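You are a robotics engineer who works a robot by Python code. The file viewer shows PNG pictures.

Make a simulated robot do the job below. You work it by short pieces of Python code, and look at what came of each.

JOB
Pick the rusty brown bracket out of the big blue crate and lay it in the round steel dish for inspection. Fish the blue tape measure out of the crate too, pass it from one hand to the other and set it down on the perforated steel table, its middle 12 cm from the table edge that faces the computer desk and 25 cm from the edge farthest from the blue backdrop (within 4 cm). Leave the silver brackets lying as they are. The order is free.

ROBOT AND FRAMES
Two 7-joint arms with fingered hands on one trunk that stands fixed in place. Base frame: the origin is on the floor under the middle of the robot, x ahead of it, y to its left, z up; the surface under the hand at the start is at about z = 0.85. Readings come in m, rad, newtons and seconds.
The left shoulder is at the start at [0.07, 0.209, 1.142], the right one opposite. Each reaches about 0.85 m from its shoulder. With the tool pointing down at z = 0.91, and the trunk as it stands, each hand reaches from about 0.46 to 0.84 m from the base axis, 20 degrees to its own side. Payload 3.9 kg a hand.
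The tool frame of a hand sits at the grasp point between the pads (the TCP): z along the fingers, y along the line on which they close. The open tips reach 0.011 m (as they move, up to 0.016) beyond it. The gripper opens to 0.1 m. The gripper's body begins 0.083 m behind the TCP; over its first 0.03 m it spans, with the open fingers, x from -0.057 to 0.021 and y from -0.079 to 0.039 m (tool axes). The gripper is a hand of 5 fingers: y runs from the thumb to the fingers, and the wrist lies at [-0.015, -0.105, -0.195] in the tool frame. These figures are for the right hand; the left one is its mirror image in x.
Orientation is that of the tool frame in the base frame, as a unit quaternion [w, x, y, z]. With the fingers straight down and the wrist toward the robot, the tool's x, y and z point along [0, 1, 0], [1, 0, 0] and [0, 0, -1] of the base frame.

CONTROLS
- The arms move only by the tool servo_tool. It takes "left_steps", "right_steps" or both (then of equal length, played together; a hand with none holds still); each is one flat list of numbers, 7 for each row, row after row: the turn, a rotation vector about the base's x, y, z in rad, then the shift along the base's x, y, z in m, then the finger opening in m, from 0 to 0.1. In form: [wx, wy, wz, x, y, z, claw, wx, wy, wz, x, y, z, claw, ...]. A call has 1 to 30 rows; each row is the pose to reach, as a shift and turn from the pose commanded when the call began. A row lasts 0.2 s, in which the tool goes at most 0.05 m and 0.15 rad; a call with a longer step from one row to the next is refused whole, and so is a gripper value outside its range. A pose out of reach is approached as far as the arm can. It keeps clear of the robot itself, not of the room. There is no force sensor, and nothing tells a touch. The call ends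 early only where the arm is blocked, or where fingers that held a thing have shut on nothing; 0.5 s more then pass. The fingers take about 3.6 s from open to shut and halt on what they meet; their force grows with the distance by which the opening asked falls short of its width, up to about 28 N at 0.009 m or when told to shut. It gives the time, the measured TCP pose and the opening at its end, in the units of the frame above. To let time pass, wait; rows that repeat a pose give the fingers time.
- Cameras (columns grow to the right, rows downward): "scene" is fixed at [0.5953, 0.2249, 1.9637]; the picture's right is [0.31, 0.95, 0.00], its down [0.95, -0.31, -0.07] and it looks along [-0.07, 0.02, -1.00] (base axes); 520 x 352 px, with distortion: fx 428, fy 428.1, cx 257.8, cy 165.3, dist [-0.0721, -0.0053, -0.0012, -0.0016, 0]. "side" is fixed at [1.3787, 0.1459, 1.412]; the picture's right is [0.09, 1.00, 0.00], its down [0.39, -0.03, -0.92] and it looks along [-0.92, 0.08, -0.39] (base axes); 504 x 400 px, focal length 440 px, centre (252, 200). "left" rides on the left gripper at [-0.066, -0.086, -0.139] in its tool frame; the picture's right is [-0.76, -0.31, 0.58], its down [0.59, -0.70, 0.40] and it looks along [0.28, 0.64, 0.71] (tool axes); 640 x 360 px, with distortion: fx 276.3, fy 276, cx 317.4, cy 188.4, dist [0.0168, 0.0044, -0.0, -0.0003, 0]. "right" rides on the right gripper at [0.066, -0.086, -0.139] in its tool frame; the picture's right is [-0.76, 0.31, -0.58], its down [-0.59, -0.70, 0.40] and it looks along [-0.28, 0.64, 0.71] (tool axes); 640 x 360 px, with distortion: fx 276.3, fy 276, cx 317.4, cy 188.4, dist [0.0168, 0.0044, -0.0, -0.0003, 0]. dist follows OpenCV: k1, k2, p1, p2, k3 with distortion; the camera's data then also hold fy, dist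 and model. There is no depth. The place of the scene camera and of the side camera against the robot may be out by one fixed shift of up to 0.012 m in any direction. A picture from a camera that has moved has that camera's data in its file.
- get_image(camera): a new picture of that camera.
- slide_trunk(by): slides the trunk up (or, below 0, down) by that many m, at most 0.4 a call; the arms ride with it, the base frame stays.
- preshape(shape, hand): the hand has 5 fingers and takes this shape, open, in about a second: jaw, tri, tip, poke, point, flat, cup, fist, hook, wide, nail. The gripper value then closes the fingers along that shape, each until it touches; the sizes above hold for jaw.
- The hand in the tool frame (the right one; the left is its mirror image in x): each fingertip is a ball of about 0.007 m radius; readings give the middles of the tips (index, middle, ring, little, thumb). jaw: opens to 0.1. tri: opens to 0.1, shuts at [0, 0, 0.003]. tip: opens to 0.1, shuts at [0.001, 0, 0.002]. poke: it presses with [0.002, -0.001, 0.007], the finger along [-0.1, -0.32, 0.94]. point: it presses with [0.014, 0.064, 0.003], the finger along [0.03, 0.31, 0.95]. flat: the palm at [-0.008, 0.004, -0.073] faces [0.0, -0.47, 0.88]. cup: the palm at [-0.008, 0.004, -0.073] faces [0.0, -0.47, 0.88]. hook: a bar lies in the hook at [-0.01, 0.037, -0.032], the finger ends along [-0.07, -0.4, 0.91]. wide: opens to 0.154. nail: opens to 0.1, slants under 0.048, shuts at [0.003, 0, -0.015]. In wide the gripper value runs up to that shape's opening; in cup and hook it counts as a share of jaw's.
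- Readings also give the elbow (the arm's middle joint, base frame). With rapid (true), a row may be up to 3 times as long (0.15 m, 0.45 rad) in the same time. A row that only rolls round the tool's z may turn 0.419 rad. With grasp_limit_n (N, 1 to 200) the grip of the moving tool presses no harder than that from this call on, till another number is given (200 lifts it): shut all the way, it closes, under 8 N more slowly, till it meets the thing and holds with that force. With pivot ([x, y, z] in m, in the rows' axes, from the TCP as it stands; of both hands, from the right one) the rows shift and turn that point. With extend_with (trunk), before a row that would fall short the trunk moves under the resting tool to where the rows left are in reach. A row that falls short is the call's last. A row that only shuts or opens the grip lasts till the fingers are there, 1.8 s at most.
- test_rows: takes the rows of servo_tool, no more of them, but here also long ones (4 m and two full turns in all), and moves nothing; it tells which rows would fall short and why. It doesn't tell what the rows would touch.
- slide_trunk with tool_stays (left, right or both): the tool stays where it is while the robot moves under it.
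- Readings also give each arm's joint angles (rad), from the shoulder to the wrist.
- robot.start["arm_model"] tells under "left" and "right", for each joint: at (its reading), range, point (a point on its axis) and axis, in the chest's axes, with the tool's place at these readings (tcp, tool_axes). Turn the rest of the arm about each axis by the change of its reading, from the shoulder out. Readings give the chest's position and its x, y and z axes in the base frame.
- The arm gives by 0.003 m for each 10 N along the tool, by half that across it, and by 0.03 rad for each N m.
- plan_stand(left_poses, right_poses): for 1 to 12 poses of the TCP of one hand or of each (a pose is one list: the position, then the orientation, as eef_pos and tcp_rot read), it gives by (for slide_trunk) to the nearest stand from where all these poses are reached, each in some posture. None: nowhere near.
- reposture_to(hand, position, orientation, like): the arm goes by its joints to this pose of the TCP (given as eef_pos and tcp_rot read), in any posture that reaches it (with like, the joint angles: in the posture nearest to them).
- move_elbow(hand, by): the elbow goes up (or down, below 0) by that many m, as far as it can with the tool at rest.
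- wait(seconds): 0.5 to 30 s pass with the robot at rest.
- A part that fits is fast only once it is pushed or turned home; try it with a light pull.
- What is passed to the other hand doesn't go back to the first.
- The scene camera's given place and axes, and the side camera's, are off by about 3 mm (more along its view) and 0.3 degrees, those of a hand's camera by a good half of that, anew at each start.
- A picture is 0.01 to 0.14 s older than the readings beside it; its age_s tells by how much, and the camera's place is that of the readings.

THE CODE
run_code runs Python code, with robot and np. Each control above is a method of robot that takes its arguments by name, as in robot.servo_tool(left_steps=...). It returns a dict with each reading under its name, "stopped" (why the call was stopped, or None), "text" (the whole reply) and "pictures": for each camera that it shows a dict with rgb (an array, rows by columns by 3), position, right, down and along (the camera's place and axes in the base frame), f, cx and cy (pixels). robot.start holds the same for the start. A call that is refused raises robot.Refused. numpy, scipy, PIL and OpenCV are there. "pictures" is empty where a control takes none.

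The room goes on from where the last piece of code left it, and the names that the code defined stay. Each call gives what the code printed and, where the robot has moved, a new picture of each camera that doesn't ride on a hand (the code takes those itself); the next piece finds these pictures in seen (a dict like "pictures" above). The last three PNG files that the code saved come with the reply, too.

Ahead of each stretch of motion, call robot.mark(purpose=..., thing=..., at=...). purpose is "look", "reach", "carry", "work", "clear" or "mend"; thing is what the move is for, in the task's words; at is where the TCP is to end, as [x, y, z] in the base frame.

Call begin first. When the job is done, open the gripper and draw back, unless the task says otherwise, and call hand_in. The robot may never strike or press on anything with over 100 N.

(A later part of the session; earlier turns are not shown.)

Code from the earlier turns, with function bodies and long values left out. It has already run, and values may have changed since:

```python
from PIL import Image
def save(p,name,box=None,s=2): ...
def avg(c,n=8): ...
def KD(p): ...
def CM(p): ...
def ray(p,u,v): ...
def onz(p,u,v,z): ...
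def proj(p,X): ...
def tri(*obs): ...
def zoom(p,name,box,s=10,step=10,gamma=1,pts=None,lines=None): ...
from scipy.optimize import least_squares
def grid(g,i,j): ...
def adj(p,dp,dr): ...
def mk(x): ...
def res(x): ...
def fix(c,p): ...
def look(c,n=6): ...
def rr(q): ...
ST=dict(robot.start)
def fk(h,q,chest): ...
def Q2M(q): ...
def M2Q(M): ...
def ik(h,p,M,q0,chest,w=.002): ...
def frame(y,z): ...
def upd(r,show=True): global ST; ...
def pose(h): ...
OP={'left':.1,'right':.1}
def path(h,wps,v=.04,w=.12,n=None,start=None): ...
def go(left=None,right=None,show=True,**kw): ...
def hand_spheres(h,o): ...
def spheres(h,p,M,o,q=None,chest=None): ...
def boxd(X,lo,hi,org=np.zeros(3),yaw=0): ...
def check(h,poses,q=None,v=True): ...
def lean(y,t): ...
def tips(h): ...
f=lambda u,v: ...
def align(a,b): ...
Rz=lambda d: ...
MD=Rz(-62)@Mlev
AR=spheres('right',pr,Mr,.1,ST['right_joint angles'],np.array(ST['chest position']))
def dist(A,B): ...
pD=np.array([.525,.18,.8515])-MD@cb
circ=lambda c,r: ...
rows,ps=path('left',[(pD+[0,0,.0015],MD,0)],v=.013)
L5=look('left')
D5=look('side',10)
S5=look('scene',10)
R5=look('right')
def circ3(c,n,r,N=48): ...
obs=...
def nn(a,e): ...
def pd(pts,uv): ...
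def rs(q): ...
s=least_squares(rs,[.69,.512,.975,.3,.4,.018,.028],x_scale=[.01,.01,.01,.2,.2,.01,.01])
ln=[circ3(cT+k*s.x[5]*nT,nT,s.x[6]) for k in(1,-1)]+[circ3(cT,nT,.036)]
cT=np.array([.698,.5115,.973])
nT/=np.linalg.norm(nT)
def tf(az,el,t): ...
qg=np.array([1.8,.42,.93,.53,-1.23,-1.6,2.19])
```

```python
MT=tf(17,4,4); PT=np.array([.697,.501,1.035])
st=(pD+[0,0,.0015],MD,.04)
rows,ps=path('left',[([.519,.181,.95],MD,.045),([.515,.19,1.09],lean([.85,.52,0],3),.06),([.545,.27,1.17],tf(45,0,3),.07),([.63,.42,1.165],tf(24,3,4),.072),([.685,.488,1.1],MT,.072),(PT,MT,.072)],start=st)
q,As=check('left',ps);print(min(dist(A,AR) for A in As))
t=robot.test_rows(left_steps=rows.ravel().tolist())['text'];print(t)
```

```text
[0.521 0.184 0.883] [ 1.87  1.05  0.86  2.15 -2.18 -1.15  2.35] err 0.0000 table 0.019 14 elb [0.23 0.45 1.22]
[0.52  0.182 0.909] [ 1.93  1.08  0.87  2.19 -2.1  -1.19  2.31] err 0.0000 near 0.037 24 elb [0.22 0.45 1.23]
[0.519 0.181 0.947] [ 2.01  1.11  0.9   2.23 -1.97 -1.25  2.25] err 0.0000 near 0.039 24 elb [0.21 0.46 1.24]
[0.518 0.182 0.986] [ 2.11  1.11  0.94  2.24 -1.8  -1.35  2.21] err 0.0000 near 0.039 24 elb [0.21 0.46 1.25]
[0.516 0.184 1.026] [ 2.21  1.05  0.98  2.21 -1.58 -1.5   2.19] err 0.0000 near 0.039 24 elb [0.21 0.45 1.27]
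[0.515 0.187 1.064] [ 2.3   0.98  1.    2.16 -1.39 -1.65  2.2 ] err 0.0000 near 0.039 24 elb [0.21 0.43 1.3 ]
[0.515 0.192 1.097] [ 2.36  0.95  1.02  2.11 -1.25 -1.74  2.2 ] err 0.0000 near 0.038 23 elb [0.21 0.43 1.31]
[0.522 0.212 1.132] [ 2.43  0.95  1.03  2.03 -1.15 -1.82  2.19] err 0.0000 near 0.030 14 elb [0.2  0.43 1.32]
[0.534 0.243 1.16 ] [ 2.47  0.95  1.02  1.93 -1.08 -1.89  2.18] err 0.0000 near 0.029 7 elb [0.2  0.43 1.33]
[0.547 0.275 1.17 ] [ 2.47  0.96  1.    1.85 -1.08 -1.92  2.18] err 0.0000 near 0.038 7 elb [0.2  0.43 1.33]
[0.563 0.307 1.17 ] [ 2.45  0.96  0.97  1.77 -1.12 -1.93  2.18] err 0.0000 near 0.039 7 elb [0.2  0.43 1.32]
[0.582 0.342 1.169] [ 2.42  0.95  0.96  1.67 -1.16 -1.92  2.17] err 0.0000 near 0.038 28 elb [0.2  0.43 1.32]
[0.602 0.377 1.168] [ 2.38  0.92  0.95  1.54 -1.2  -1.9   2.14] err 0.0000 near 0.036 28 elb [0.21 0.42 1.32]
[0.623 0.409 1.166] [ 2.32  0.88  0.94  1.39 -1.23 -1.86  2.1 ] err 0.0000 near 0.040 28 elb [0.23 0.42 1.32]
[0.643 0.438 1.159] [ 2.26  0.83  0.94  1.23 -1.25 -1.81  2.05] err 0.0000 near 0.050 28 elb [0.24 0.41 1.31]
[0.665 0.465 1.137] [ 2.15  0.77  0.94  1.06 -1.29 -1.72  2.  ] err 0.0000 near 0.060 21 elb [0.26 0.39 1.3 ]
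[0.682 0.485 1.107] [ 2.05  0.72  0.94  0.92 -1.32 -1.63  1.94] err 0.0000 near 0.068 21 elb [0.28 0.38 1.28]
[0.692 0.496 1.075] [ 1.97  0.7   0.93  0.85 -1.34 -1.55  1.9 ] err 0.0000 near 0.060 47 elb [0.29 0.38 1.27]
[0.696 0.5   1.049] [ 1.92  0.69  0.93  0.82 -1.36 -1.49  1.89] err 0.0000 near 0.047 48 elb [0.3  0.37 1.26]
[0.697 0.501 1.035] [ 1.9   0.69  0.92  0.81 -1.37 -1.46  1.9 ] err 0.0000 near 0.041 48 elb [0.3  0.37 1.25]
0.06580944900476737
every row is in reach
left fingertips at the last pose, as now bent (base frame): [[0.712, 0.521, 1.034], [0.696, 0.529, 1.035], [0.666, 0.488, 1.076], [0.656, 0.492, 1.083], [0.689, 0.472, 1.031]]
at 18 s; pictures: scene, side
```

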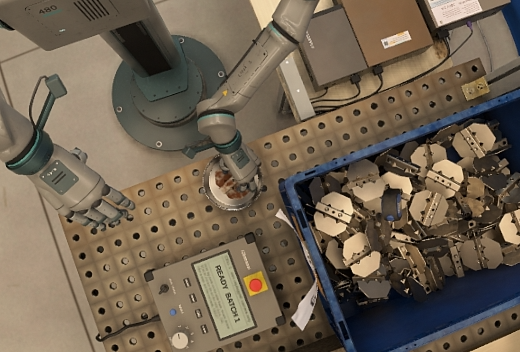

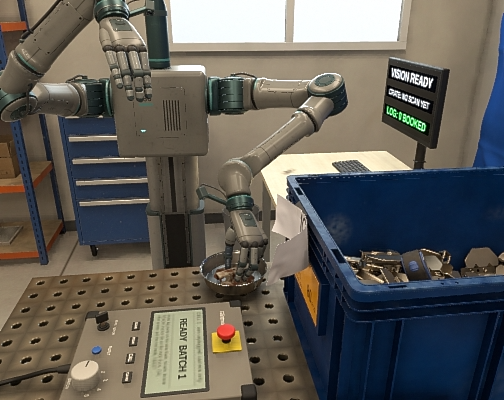

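```python
robot.mark(purpose='clear',thing='rusty brown bracket',at=[.52,.182,.935])
rows,ps=path('left',[([.52,.182,.935],MD,.045)],start=st,v=.035)
go(left=rows,show=False);print(ST['stopped'],pose('left')[0],ST['left_opening'])
assert ST['stopped'] is None
robot.mark(purpose='reach',thing='blue tape measure',at=[.701,.508,.985])
rows,ps=path('left',[([.51,.185,1.09],lean([.85,.52,0],3),.06),([.545,.27,1.175],tf(45,0,3),.07),([.63,.42,1.167],tf(24,3,4),.072),([.685,.488,1.1],MT,.072),(PT,MT,.072)])
t=robot.test_rows(left_steps=rows.ravel().tolist())['text'];assert t.startswith('every')
go(left=rows);print(tips('left'))
L6=look('left');D6=look('side');S6=look('scene');R6=look('right')
ln=[circ3(cT+k*.019*nT,nT,.028) for k in(1,-1)]+[circ3(cT,nT,.034)]
zoom(L6,'a.png',(220,130,480,360),5,20,gamma=.65,lines=ln,pts=tips('left'))
zoom(D6,'b.png',(320,150,480,300),8,10,gamma=.7,lines=ln,pts=tips('left'))
```

```text
stopped in row 1 (left hand): the held thing left the tool; the commanded pose is now the measured one [0.5203 0.1838 0.8804] 0.0396
Traceback (most recent call last):
  File "code21", line 5, in <module>
    assert ST['stopped'] is None
           ^^^^^^^^^^^^^^^^^^^^^
AssertionError
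at 19 s; pictures: scene, side
```

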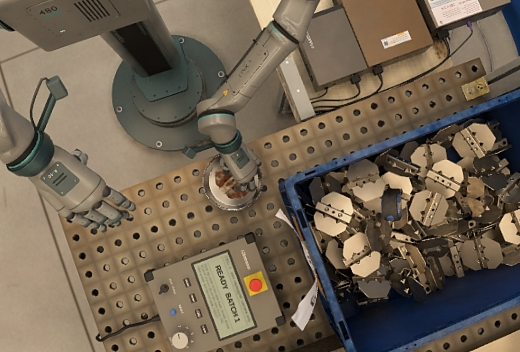

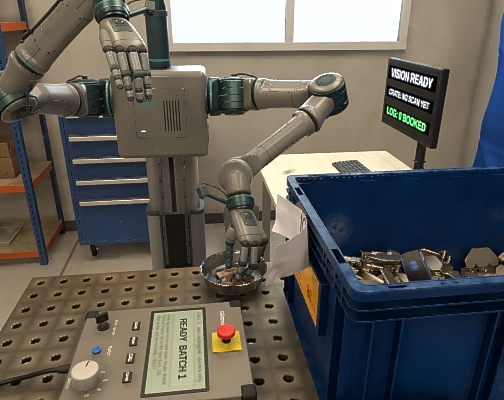

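```python
OP['left']=.04
robot.mark(purpose='clear',thing='rusty brown bracket',at=[.52,.182,.935])
rows,ps=path('left',[([.52,.182,.935],MD,.045)],v=.035)
go(left=rows,show=False);print(ST['stopped'],pose('left')[0],ST['left_opening'])
assert ST['stopped'] is None
robot.mark(purpose='reach',thing='blue tape measure',at=[.701,.508,.985])
rows,ps=path('left',[([.51,.185,1.09],lean([.85,.52,0],3),.06),([.545,.27,1.175],tf(45,0,3),.07),([.63,.42,1.167],tf(24,3,4),.072),([.685,.488,1.1],MT,.072),(PT,MT,.072)])
t=robot.test_rows(left_steps=rows.ravel().tolist())['text'];assert t.startswith('every')
go(left=rows);print(tips('left'))
L6=look('left');D6=look('side');S6=look('scene');R6=look('right')
ln=[circ3(cT+k*.019*nT,nT,.028) for k in(1,-1)]+[circ3(cT,nT,.034)]
zoom(L6,'a.png',(220,130,480,360),5,20,gamma=.65,lines=ln,pts=tips('left'))
zoom(D6,'b.png',(320,150,480,300),8,10,gamma=.7,lines=ln,pts=tips('left'))
```

```text
None [0.5196 0.1821 0.9354] 0.044
None 
 clock: 24.1
left_eef_pos: [0.6984, 0.5006, 1.0353]
left_tcp_rot: [0.038, 0.149, 0.988, 0.028]
left_opening: 0.0714
left_shape: tri
left_fingertips: [[-0.0086, 0.0434, 0.0028], [0.0089, 0.043, 0.0042], [0.0222, -0.016, -0.041], [0.0327, -0.0162, -0.0496], [0.0007, -0.0441, 0.0036]]
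left_joint angles: [1.908, 0.677, 0.888, 0.808, -1.347, -1.452, 1.894]
left_elbow: [0.3009, 0.3683, 1.2513]
right_eef_pos: [0.4876, 0.0006, 1.272]
right_tcp_rot: [0.001, 0.541, 0.841, -0.001]
right_opening: 0.0999
right_shape: jaw
right_fingertips: [[0.0063, 0.055, -0.0003], [-0.0112, 0.0562, 0.0036], [-0.0269, 0.0568, 0.0007], [-0.0433, 0.0528, -0.0209], [-0.0001, -0.0581, 0.0025]]
right_joint angles: [1.693, 0.412, 2.264, 1.717, 0.408, 2.353, 3.007]
right_elbow: [0.3392, -0.3026, 1.2427]
left joints allow a turn about the tool's z of: [1.571, -0.175]
trunk travel left (down, up): [-0.832, 0.008]
chest position: [0.0003, -0.0004, 1.1902]
chest axes: [[1.0, 0.0, -0.0002], [0.0, 1.0, -0.0001], [0.0002, 0.0001, 1.0]]
[[0.7195 0.5396 1.036 ]
 [0.7028 0.5444 1.0334]
 [0.6692 0.4901 1.0736]
 [0.6584 0.4927 1.0814]
 [0.6852 0.4589 1.0287]]
at 24 s; pictures: scene, side, a.png, b.png
```

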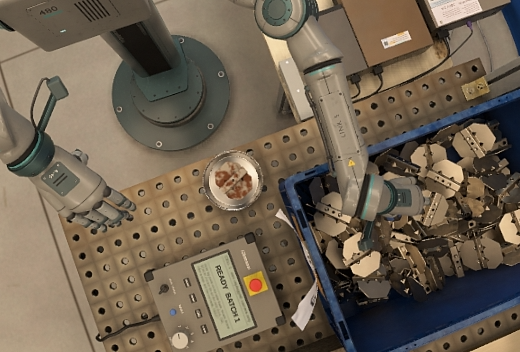

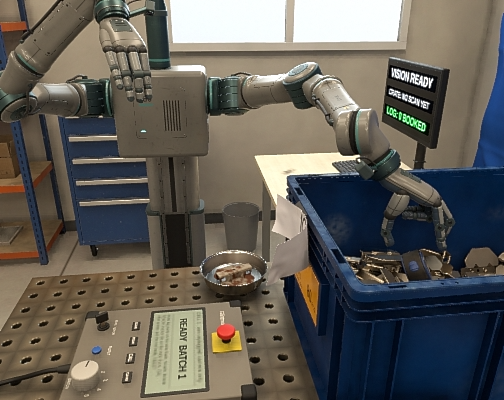

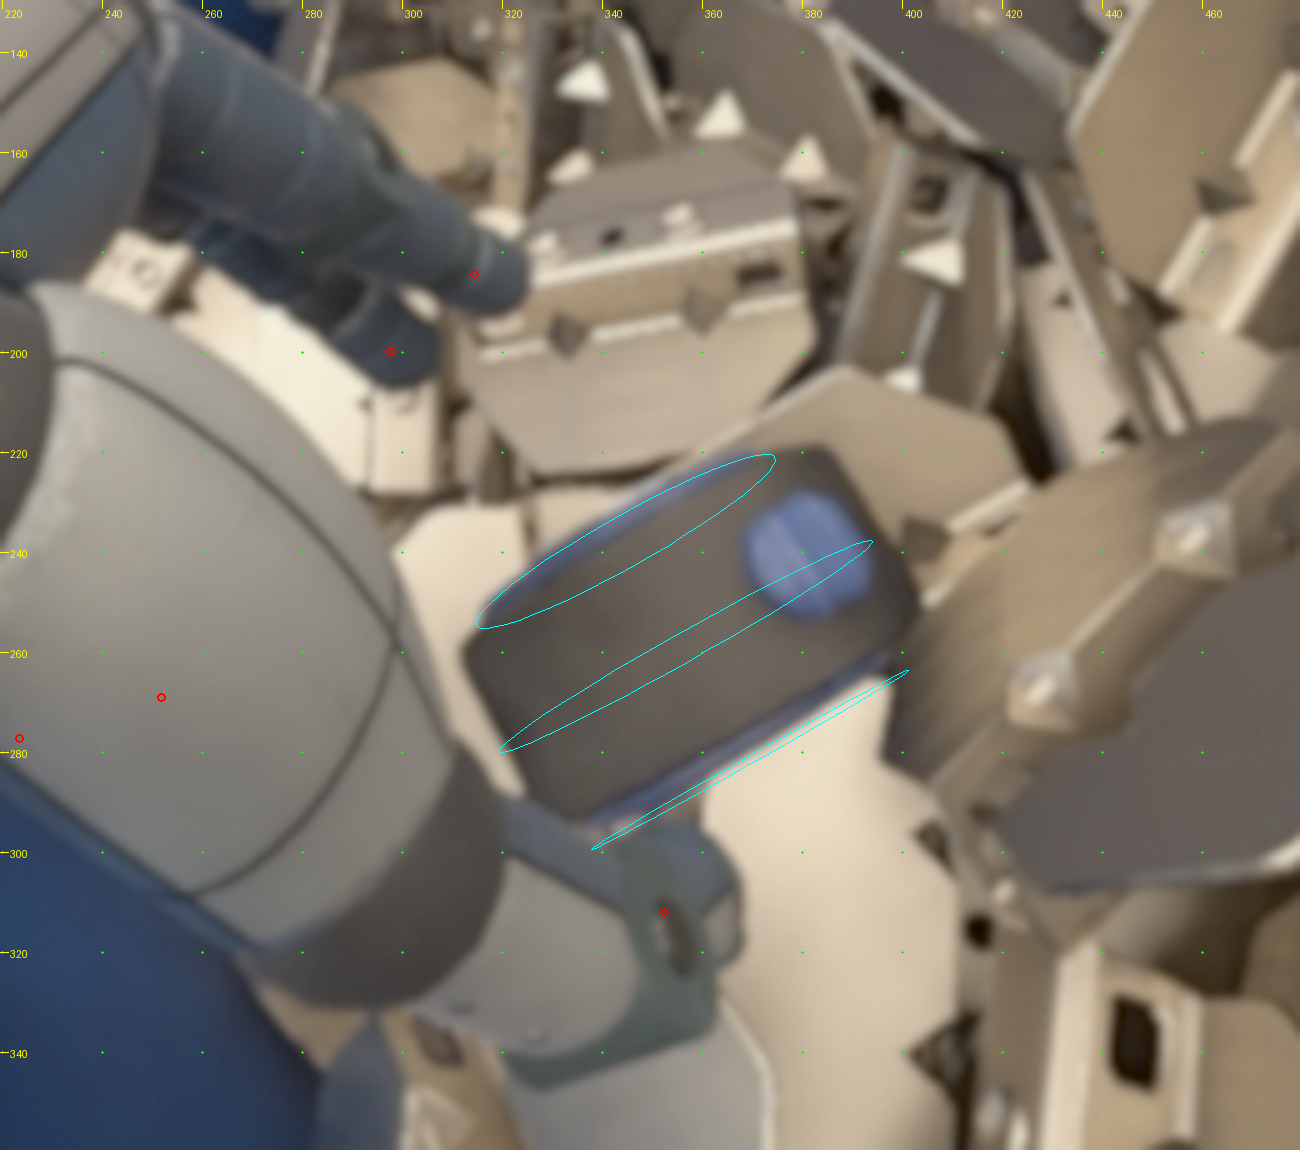

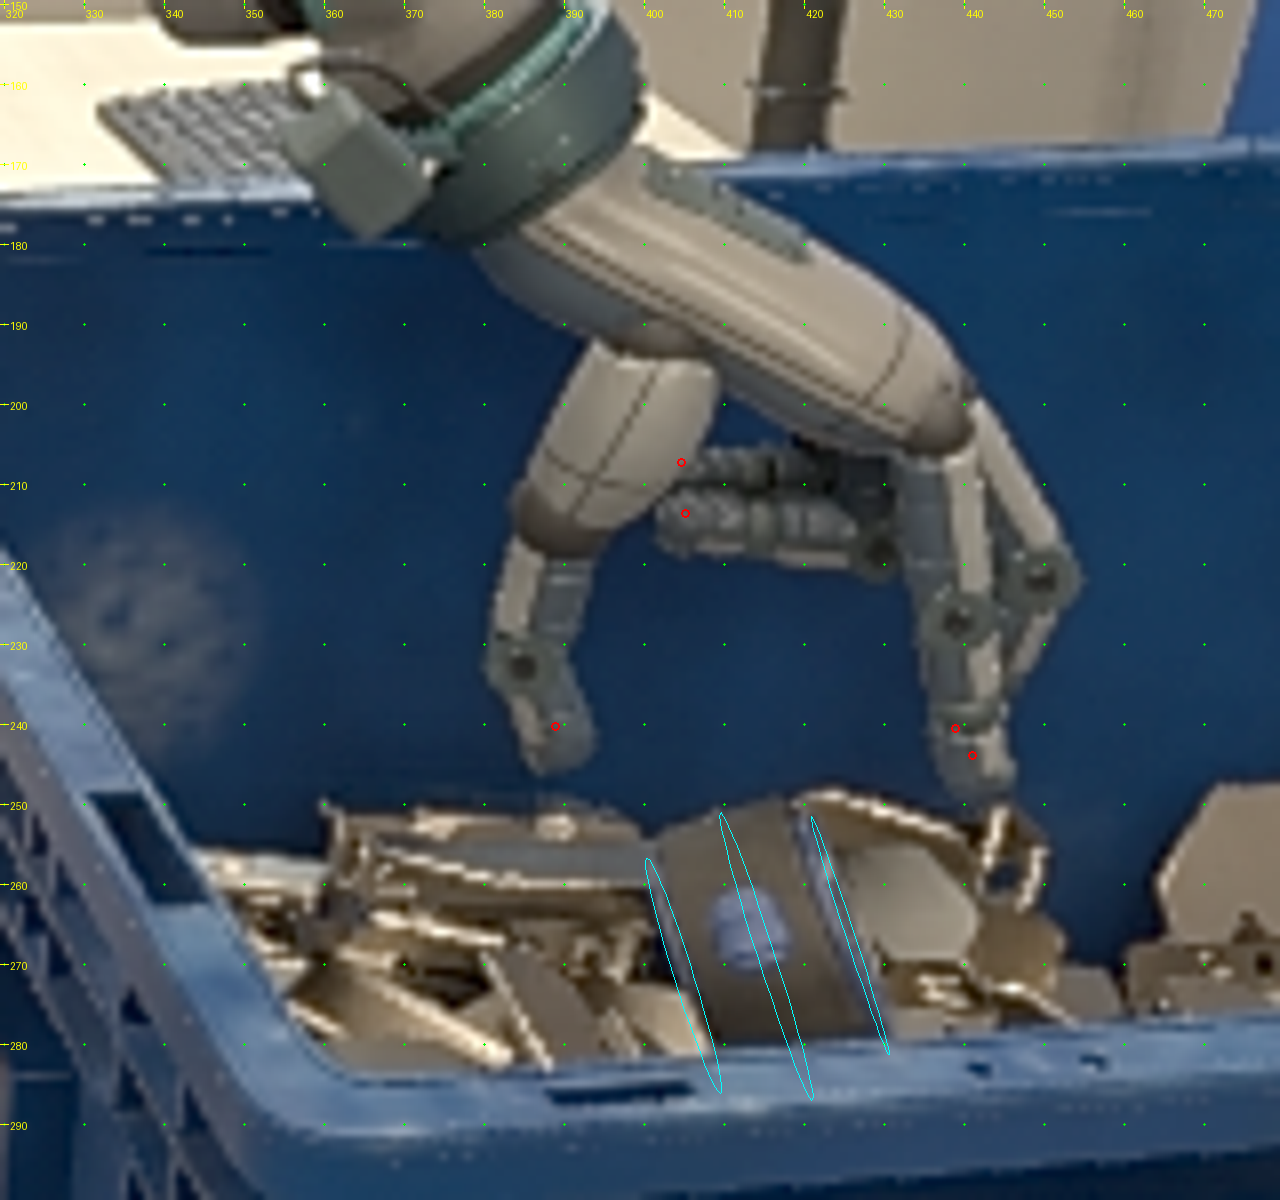

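```python
print('E gusset1',tri((S5,373,211.5),(L6,406,298)),'E gusset2',tri((S5,361,204),(L6,409,339)))
print('E corner',tri((S5,381,212),(L6,397,266)),tri((D5,406,274),(L6,361,282)),tri((D5,409,281),(L6,397,266)))
print('A corner',tri((S5,365,201),(L6,373,341),(D5,382,259.7)))
print('F corner',tri((S5,407,221),(L6,389,203)),tri((S5,400,228),(L6,419,215)),tri((S5,393,228),(L6,425,227)))
print('B2 corner',tri((S5,401,198.5),(L6,299,240)),tri((S5,406,201),(L6,306,231)),tri((S5,406,206),(L6,324,230.5)))
print('G hole',tri((S5,432.5,209.3),(L6,342,176.7)),tri((S5,408.7,209.5),(L6,352,223.5)),tri((S5,414.5,193),(L6,326,224)))
print('btn',tri((S5,389.7,217.7),(D5,413.2,265.5),(L6,381,240.5)))
obs2=obs[:4]+[(R5,-1,[(134,6.3),(141,6.5),(150,8.6),(157,13),(159.3,17)]),(L6,1,[(316,253),(324,244),(336,236),(350,228),(364,221.5)]),(L6,-1,[(337,293),(350,287),(366,279),(382,270),(397,260.5)])]
def rs(q):
    n=nn(q[3],q[4]);return [pd(proj(c,circ3(q[:3]+s*q[5]*n,n,q[6],90)),np.array(uv))/(2 if c is L6 else 1) for c,s,U in obs2 for uv in U]+[(q[6]-.027)/.001]
s=least_squares(rs,[.698,.512,.975,.3,.4,.018,.028],x_scale=[.01,.01,.01,.2,.2,.01,.01]);print(s.x,s.fun,nn(*s.x[3:5]))
c_,n_=s.x[:3],nn(*s.x[3:5])
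ln=[circ3(c_+k*s.x[5]*n_,n_,s.x[6]) for k in(1,-1)]+[circ3(c_+k*.012*n_,n_,.035) for k in(1,-1)]
zoom(L6,'a.png',(280,190,440,350),7,10,gamma=.65,lines=ln)
zoom(S5,'b.png',(360,175,420,235),14,10,gamma=.7,lines=ln)
zoom(D5,'c.png',(380,235,460,295),12,10,gamma=.7,lines=ln)
```

```text
E gusset1 (array([0.7036, 0.4715, 0.9542]), [0.0003, 0.0003]) E gusset2 (array([0.6807, 0.4578, 0.9275]), [0.0011, 0.0011])
E corner (array([0.7136, 0.4923, 0.9502]), [0.0027, 0.0027]) (array([0.6854, 0.5032, 0.9549]), [0.0016, 0.0016]) (array([0.7163, 0.4919, 0.9591]), [0.0015, 0.0015])
A corner (array([0.6721, 0.4568, 0.9806]), [0.0011, 0.0015, 0.0005])
F corner (array([0.7528, 0.5442, 0.9448]), [0.0003, 0.0003]) (array([0.7677, 0.5333, 0.9083]), [0.0012, 0.0012]) (array([0.7591, 0.5117, 0.9259]), [0.0012, 0.0012])
B2 corner (array([0.6867, 0.5193, 1.0318]), [0.0018, 0.0018]) (array([0.6943, 0.5294, 1.0235]), [0.0042, 0.0042]) (array([0.7042, 0.5283, 1.012 ]), [0.0062, 0.0062])
G hole (array([0.7452, 0.6108, 0.9482]), [0.0009, 0.0009]) (array([0.7203, 0.5479, 0.965 ]), [0.0056, 0.0056]) (array([0.6954, 0.5832, 0.9458]), [0.0005, 0.0005])
btn (array([0.7233, 0.4928, 0.997 ]), [0.0009, 0.0003, 0.0011])
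[0.6987 0.5112 0.9788 0.364  0.4793 0.017  0.027 ] [0.3546 0.4447 0.4692 0.1138 0.0654 0.2092 0.7716 0.0032 0.2517 0.3387 0.2289 0.1977 0.9909 0.7542 0.6287 0.7476 0.3204 0.5284 0.1903 0.2627 0.4081
 0.0555 0.3313 0.3324 1.3999 0.2546 0.2832 0.7576 1.0752 1.0979 0.1529 0.368  0.3728 0.4594 0.1963 0.0478] [0.3159 0.8292 0.4612]
at 24 s; pictures: a.png, b.png, c.png
```

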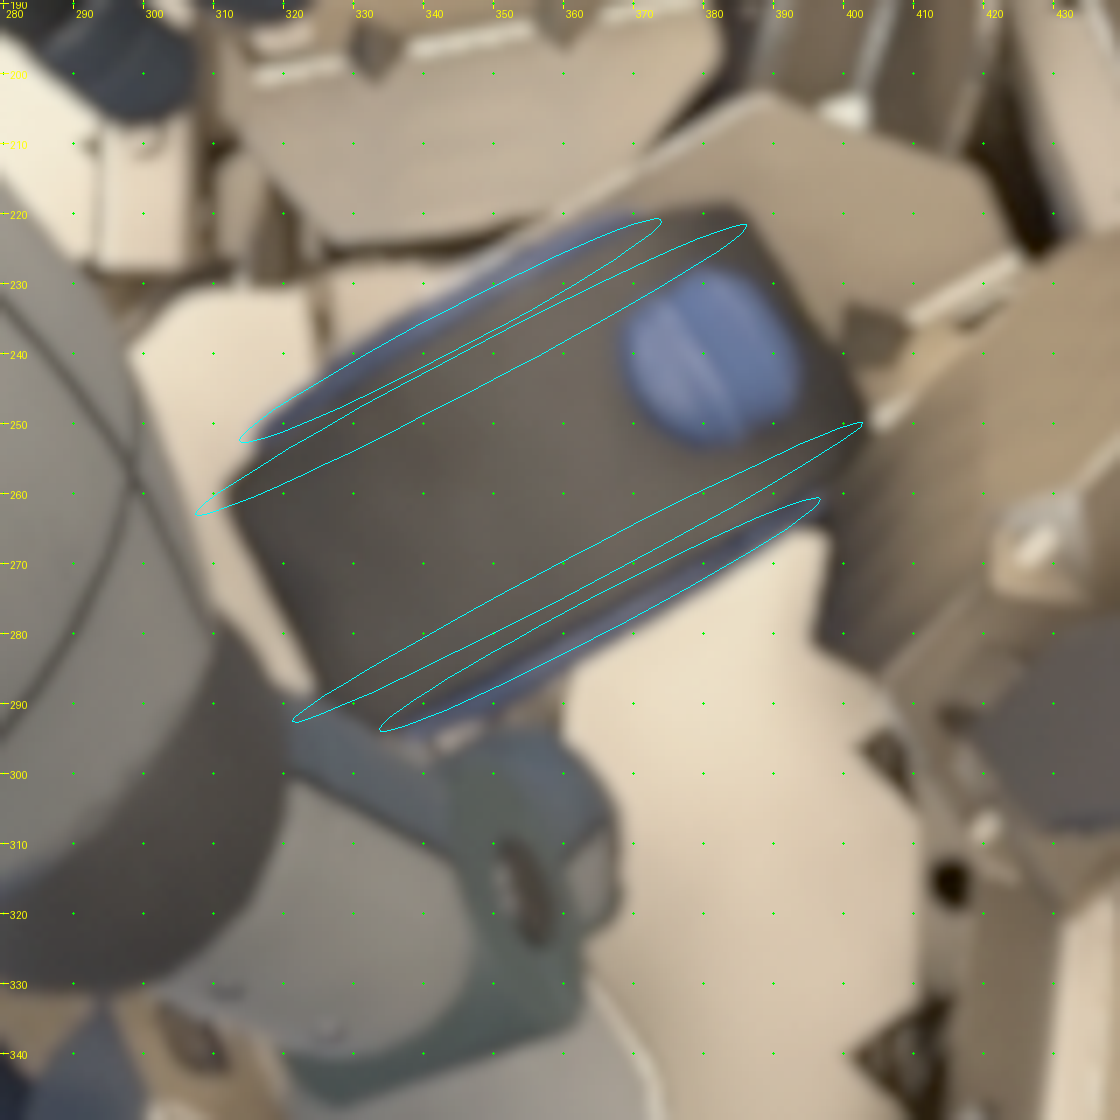

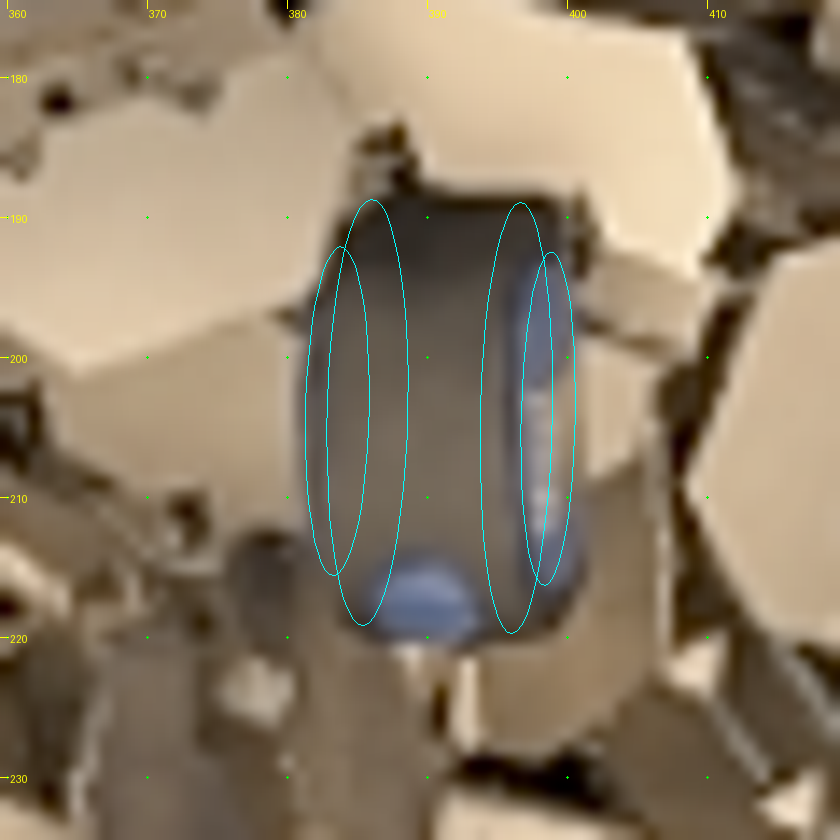

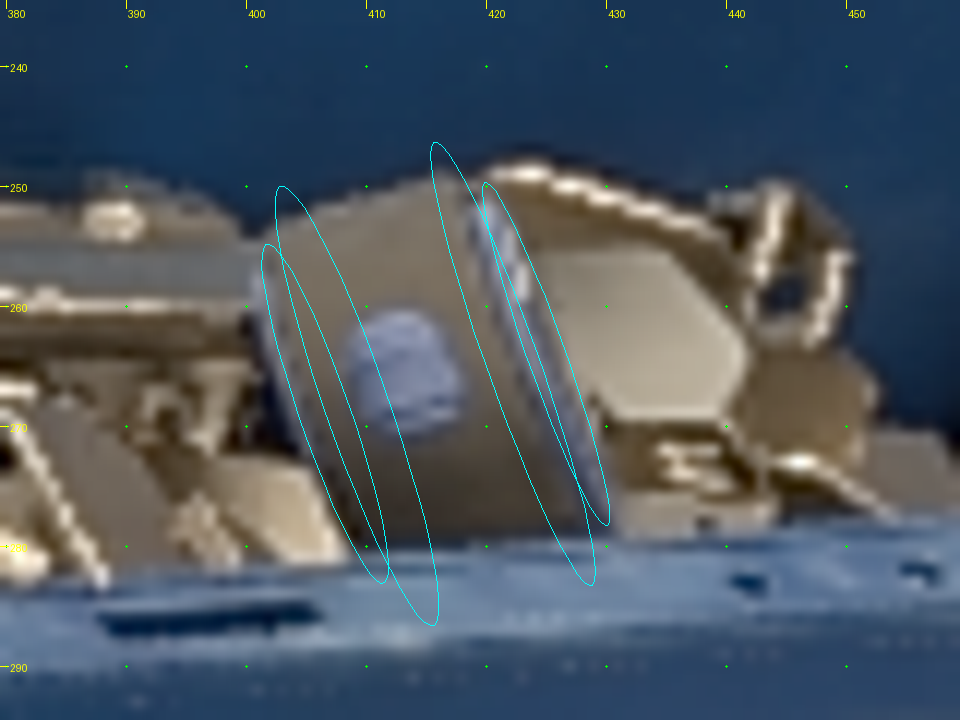

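```python
cT=np.array([.699,.5118,.977]); nT=nn(np.radians(20),np.radians(26.5))
MT2=tf(19.5,8,3); PG=np.array([.7003,.509,.986])
rows,ps=path('left',[(PG,MT2,.066)],v=.014,start=(PT,MT,.072))
check('left',ps[-1:])
t=robot.test_rows(left_steps=rows.ravel().tolist())['text'];print(t);assert t.startswith('every')
r=go(left=rows,show=False); print(r['stopped'],pose('left'),tips('left'),ST['left_elbow'],ST['chest axes'])
L7=look('left',3);D7=look('side',3)
if r['stopped'] is None and np.linalg.norm(pose('left')[0]-PG)<.0035:
    go(left=[[0,0,0,0,0,0,0]],grasp_limit_n=20)
    print(tips('left'))
L8=look('left');D8=look('side')
ln=[circ3(cT+k*.0175*nT,nT,.027) for k in(1,-1)]
Image.fromarray(np.hstack([np.array(zoom(c,'a.png',(220,130,440,340),3.6,20,gamma=.65,lines=ln)) for c in(L7,L8)])).save('a.png')
Image.fromarray(np.hstack([np.array(zoom(c,'b.png',(360,200,470,300),7,10,gamma=.65,lines=ln)) for c in(D7,D8)])).save('b.png')
```

```text
[0.7   0.509 0.986] [ 1.85  0.69  0.83  0.86 -1.48 -1.32  1.94] err 0.0000 near 0.018 61 elb [0.3  0.37 1.24]
every row is in reach
left fingertips at the last pose, as now bent (base frame): [[0.724, 0.546, 0.989], [0.707, 0.552, 0.987], [0.67, 0.497, 1.023], [0.66, 0.5, 1.03], [0.687, 0.468, 0.977]]
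None (array([0.7015, 0.5084, 0.9877]), array([[-0.9378,  0.333 ,  0.0987],
       [ 0.343 ,  0.9326,  0.1123],
       [-0.0546,  0.1392, -0.9888]])) [[0.7236 0.5417 0.9896]
 [0.7066 0.5491 0.989 ]
 [0.6707 0.4956 1.0238]
 [0.6602 0.4995 1.031 ]
 [0.6885 0.4696 0.9797]] [0.3039, 0.376, 1.2309] [[1.0, 0.0, 0.0], [0.0, 1.0, 0.0], [0.0, 0.0, 1.0]]
None 
 clock: 28.0
left_eef_pos: [0.7017, 0.5085, 0.9877]
left_tcp_rot: [0.039, 0.172, 0.982, 0.066]
left_opening: 0.0256
left_shape: tri
left_fingertips: [[-0.0092, 0.0191, 0.0035], [0.0098, 0.0178, 0.004], [0.0225, -0.0184, -0.0463], [0.031, -0.017, -0.055], [-0.0007, -0.0241, 0.003]]
left_joint angles: [1.838, 0.693, 0.853, 0.859, -1.494, -1.325, 1.936]
left_elbow: [0.3009, 0.3738, 1.2323]
right_eef_pos: [0.4875, 0.0006, 1.272]
right_tcp_rot: [0.001, 0.541, 0.841, -0.001]
right_opening: 0.0999
right_shape: jaw
right_fingertips: [[0.0063, 0.055, -0.0003], [-0.0112, 0.0562, 0.0036], [-0.0269, 0.0568, 0.0007], [-0.0433, 0.0528, -0.0209], [-0.0001, -0.0581, 0.0025]]
right_joint angles: [1.695, 0.412, 2.264, 1.716, 0.41, 2.353, 3.005]
right_elbow: [0.339, -0.3025, 1.242]
left joints allow a turn about the tool's z of: [1.571, -0.349]
trunk travel left (down, up): [-0.832, 0.008]
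chest position: [0.0002, -0.0004, 1.1895]
chest axes: [[1.0, 0.0, -0.0001], [0.0, 1.0, -0.0001], [0.0001, 0.0001, 1.0]]
[[0.717  0.5236 0.9875]
 [0.6988 0.5289 0.9858]
 [0.6699 0.4937 1.0296]
 [0.6615 0.4969 1.038 ]
 [0.6946 0.4861 0.9813]]
at 28 s; pictures: scene, side, a.png, b.png
```

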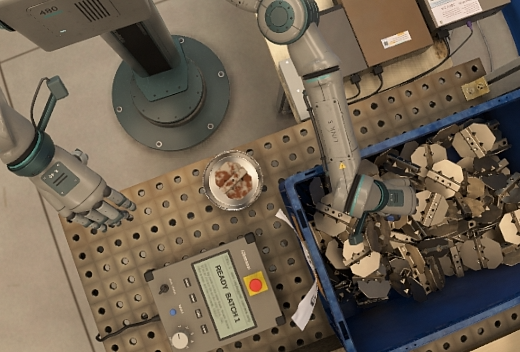

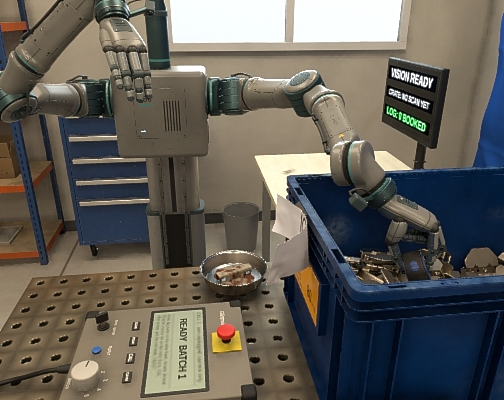

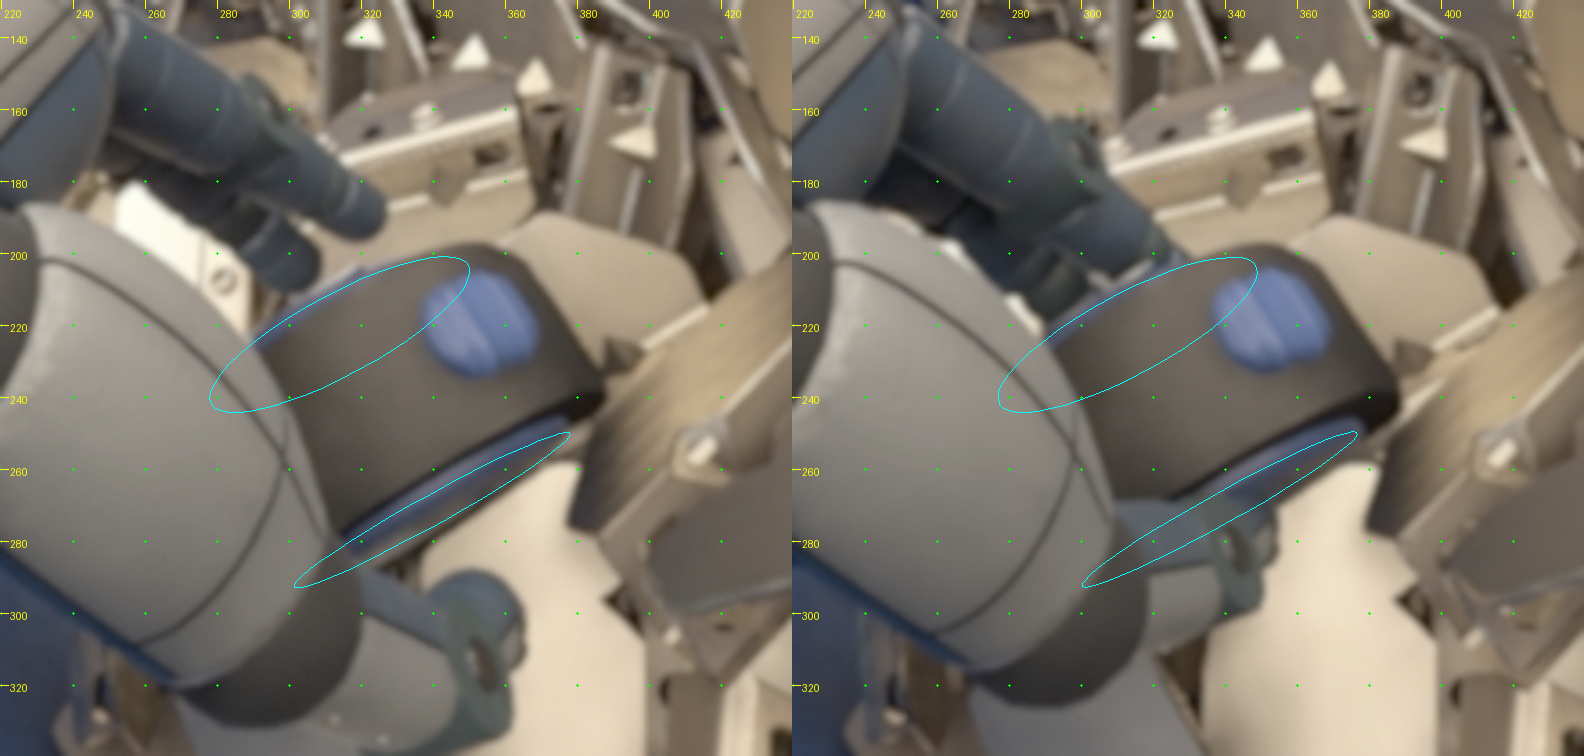

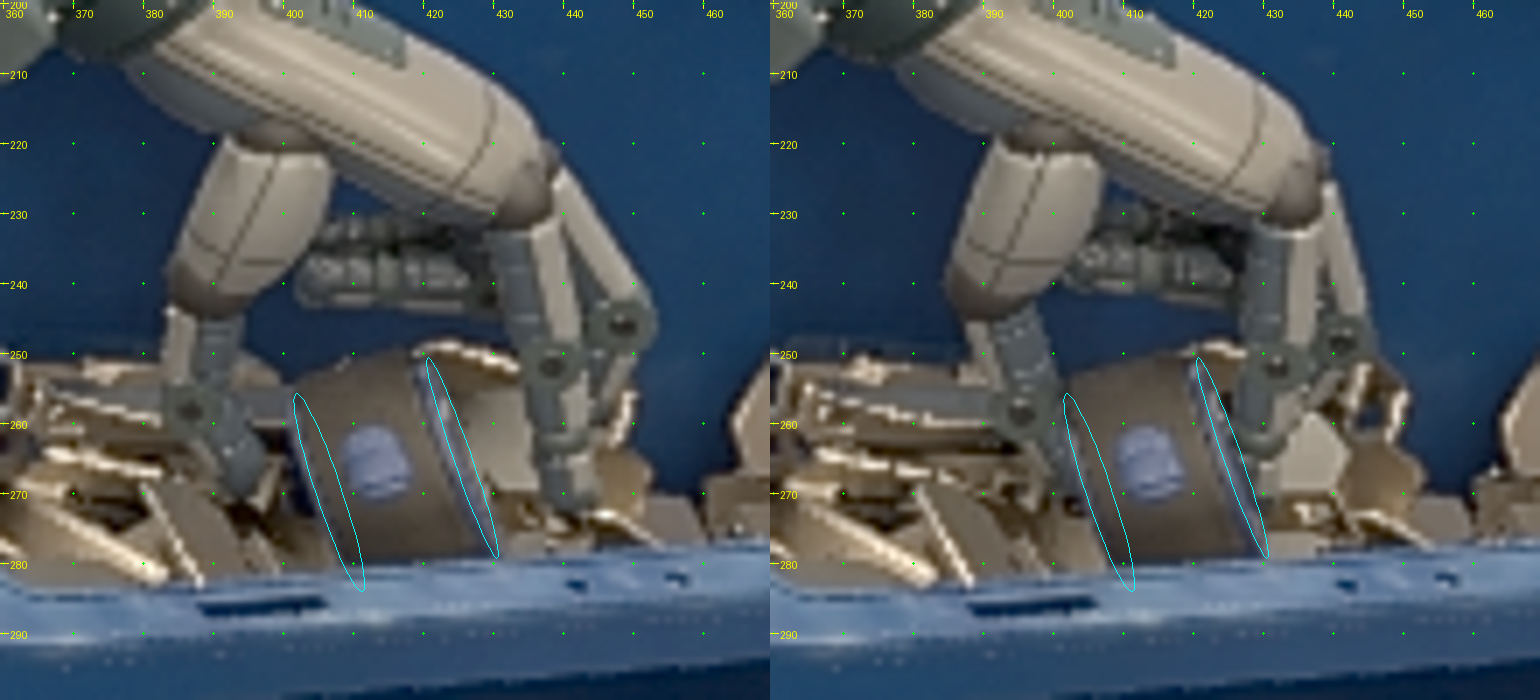

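```python
pG2,MG2=pose('left')
robot.mark(purpose='carry',thing='blue tape measure',at=[.5,.05,1.15])
rows,ps=path('left',[(pG2+[-.002,-.009,.026],MG2,0)],v=.008)
go(left=rows,show=False); print(ST['stopped'],pose('left')[0],ST['left_opening'],ST['left_fingertips'])
L9=look('left');D9=look('side');S9=look('scene')
Image.fromarray(np.hstack([np.array(zoom(c,'a.png',(240,130,500,360),3,20,gamma=.65)) for c in(L8,L9)])).save('a.png')
Image.fromarray(np.vstack([np.array(zoom(c,'b.png',(335,215,500,290),9,10,gamma=.65)) for c in(D8,D9)])).save('b.png')
```

```text
None [0.7004 0.4993 1.0109] 0.0249 [[-0.0091, 0.0182, 0.0044], [0.009, 0.0171, 0.0038], [0.0235, -0.0203, -0.0555], [0.0316, -0.0181, -0.0634], [0.0005, -0.0249, 0.0026]]
at 29 s; pictures: scene, side, a.png, b.png
```

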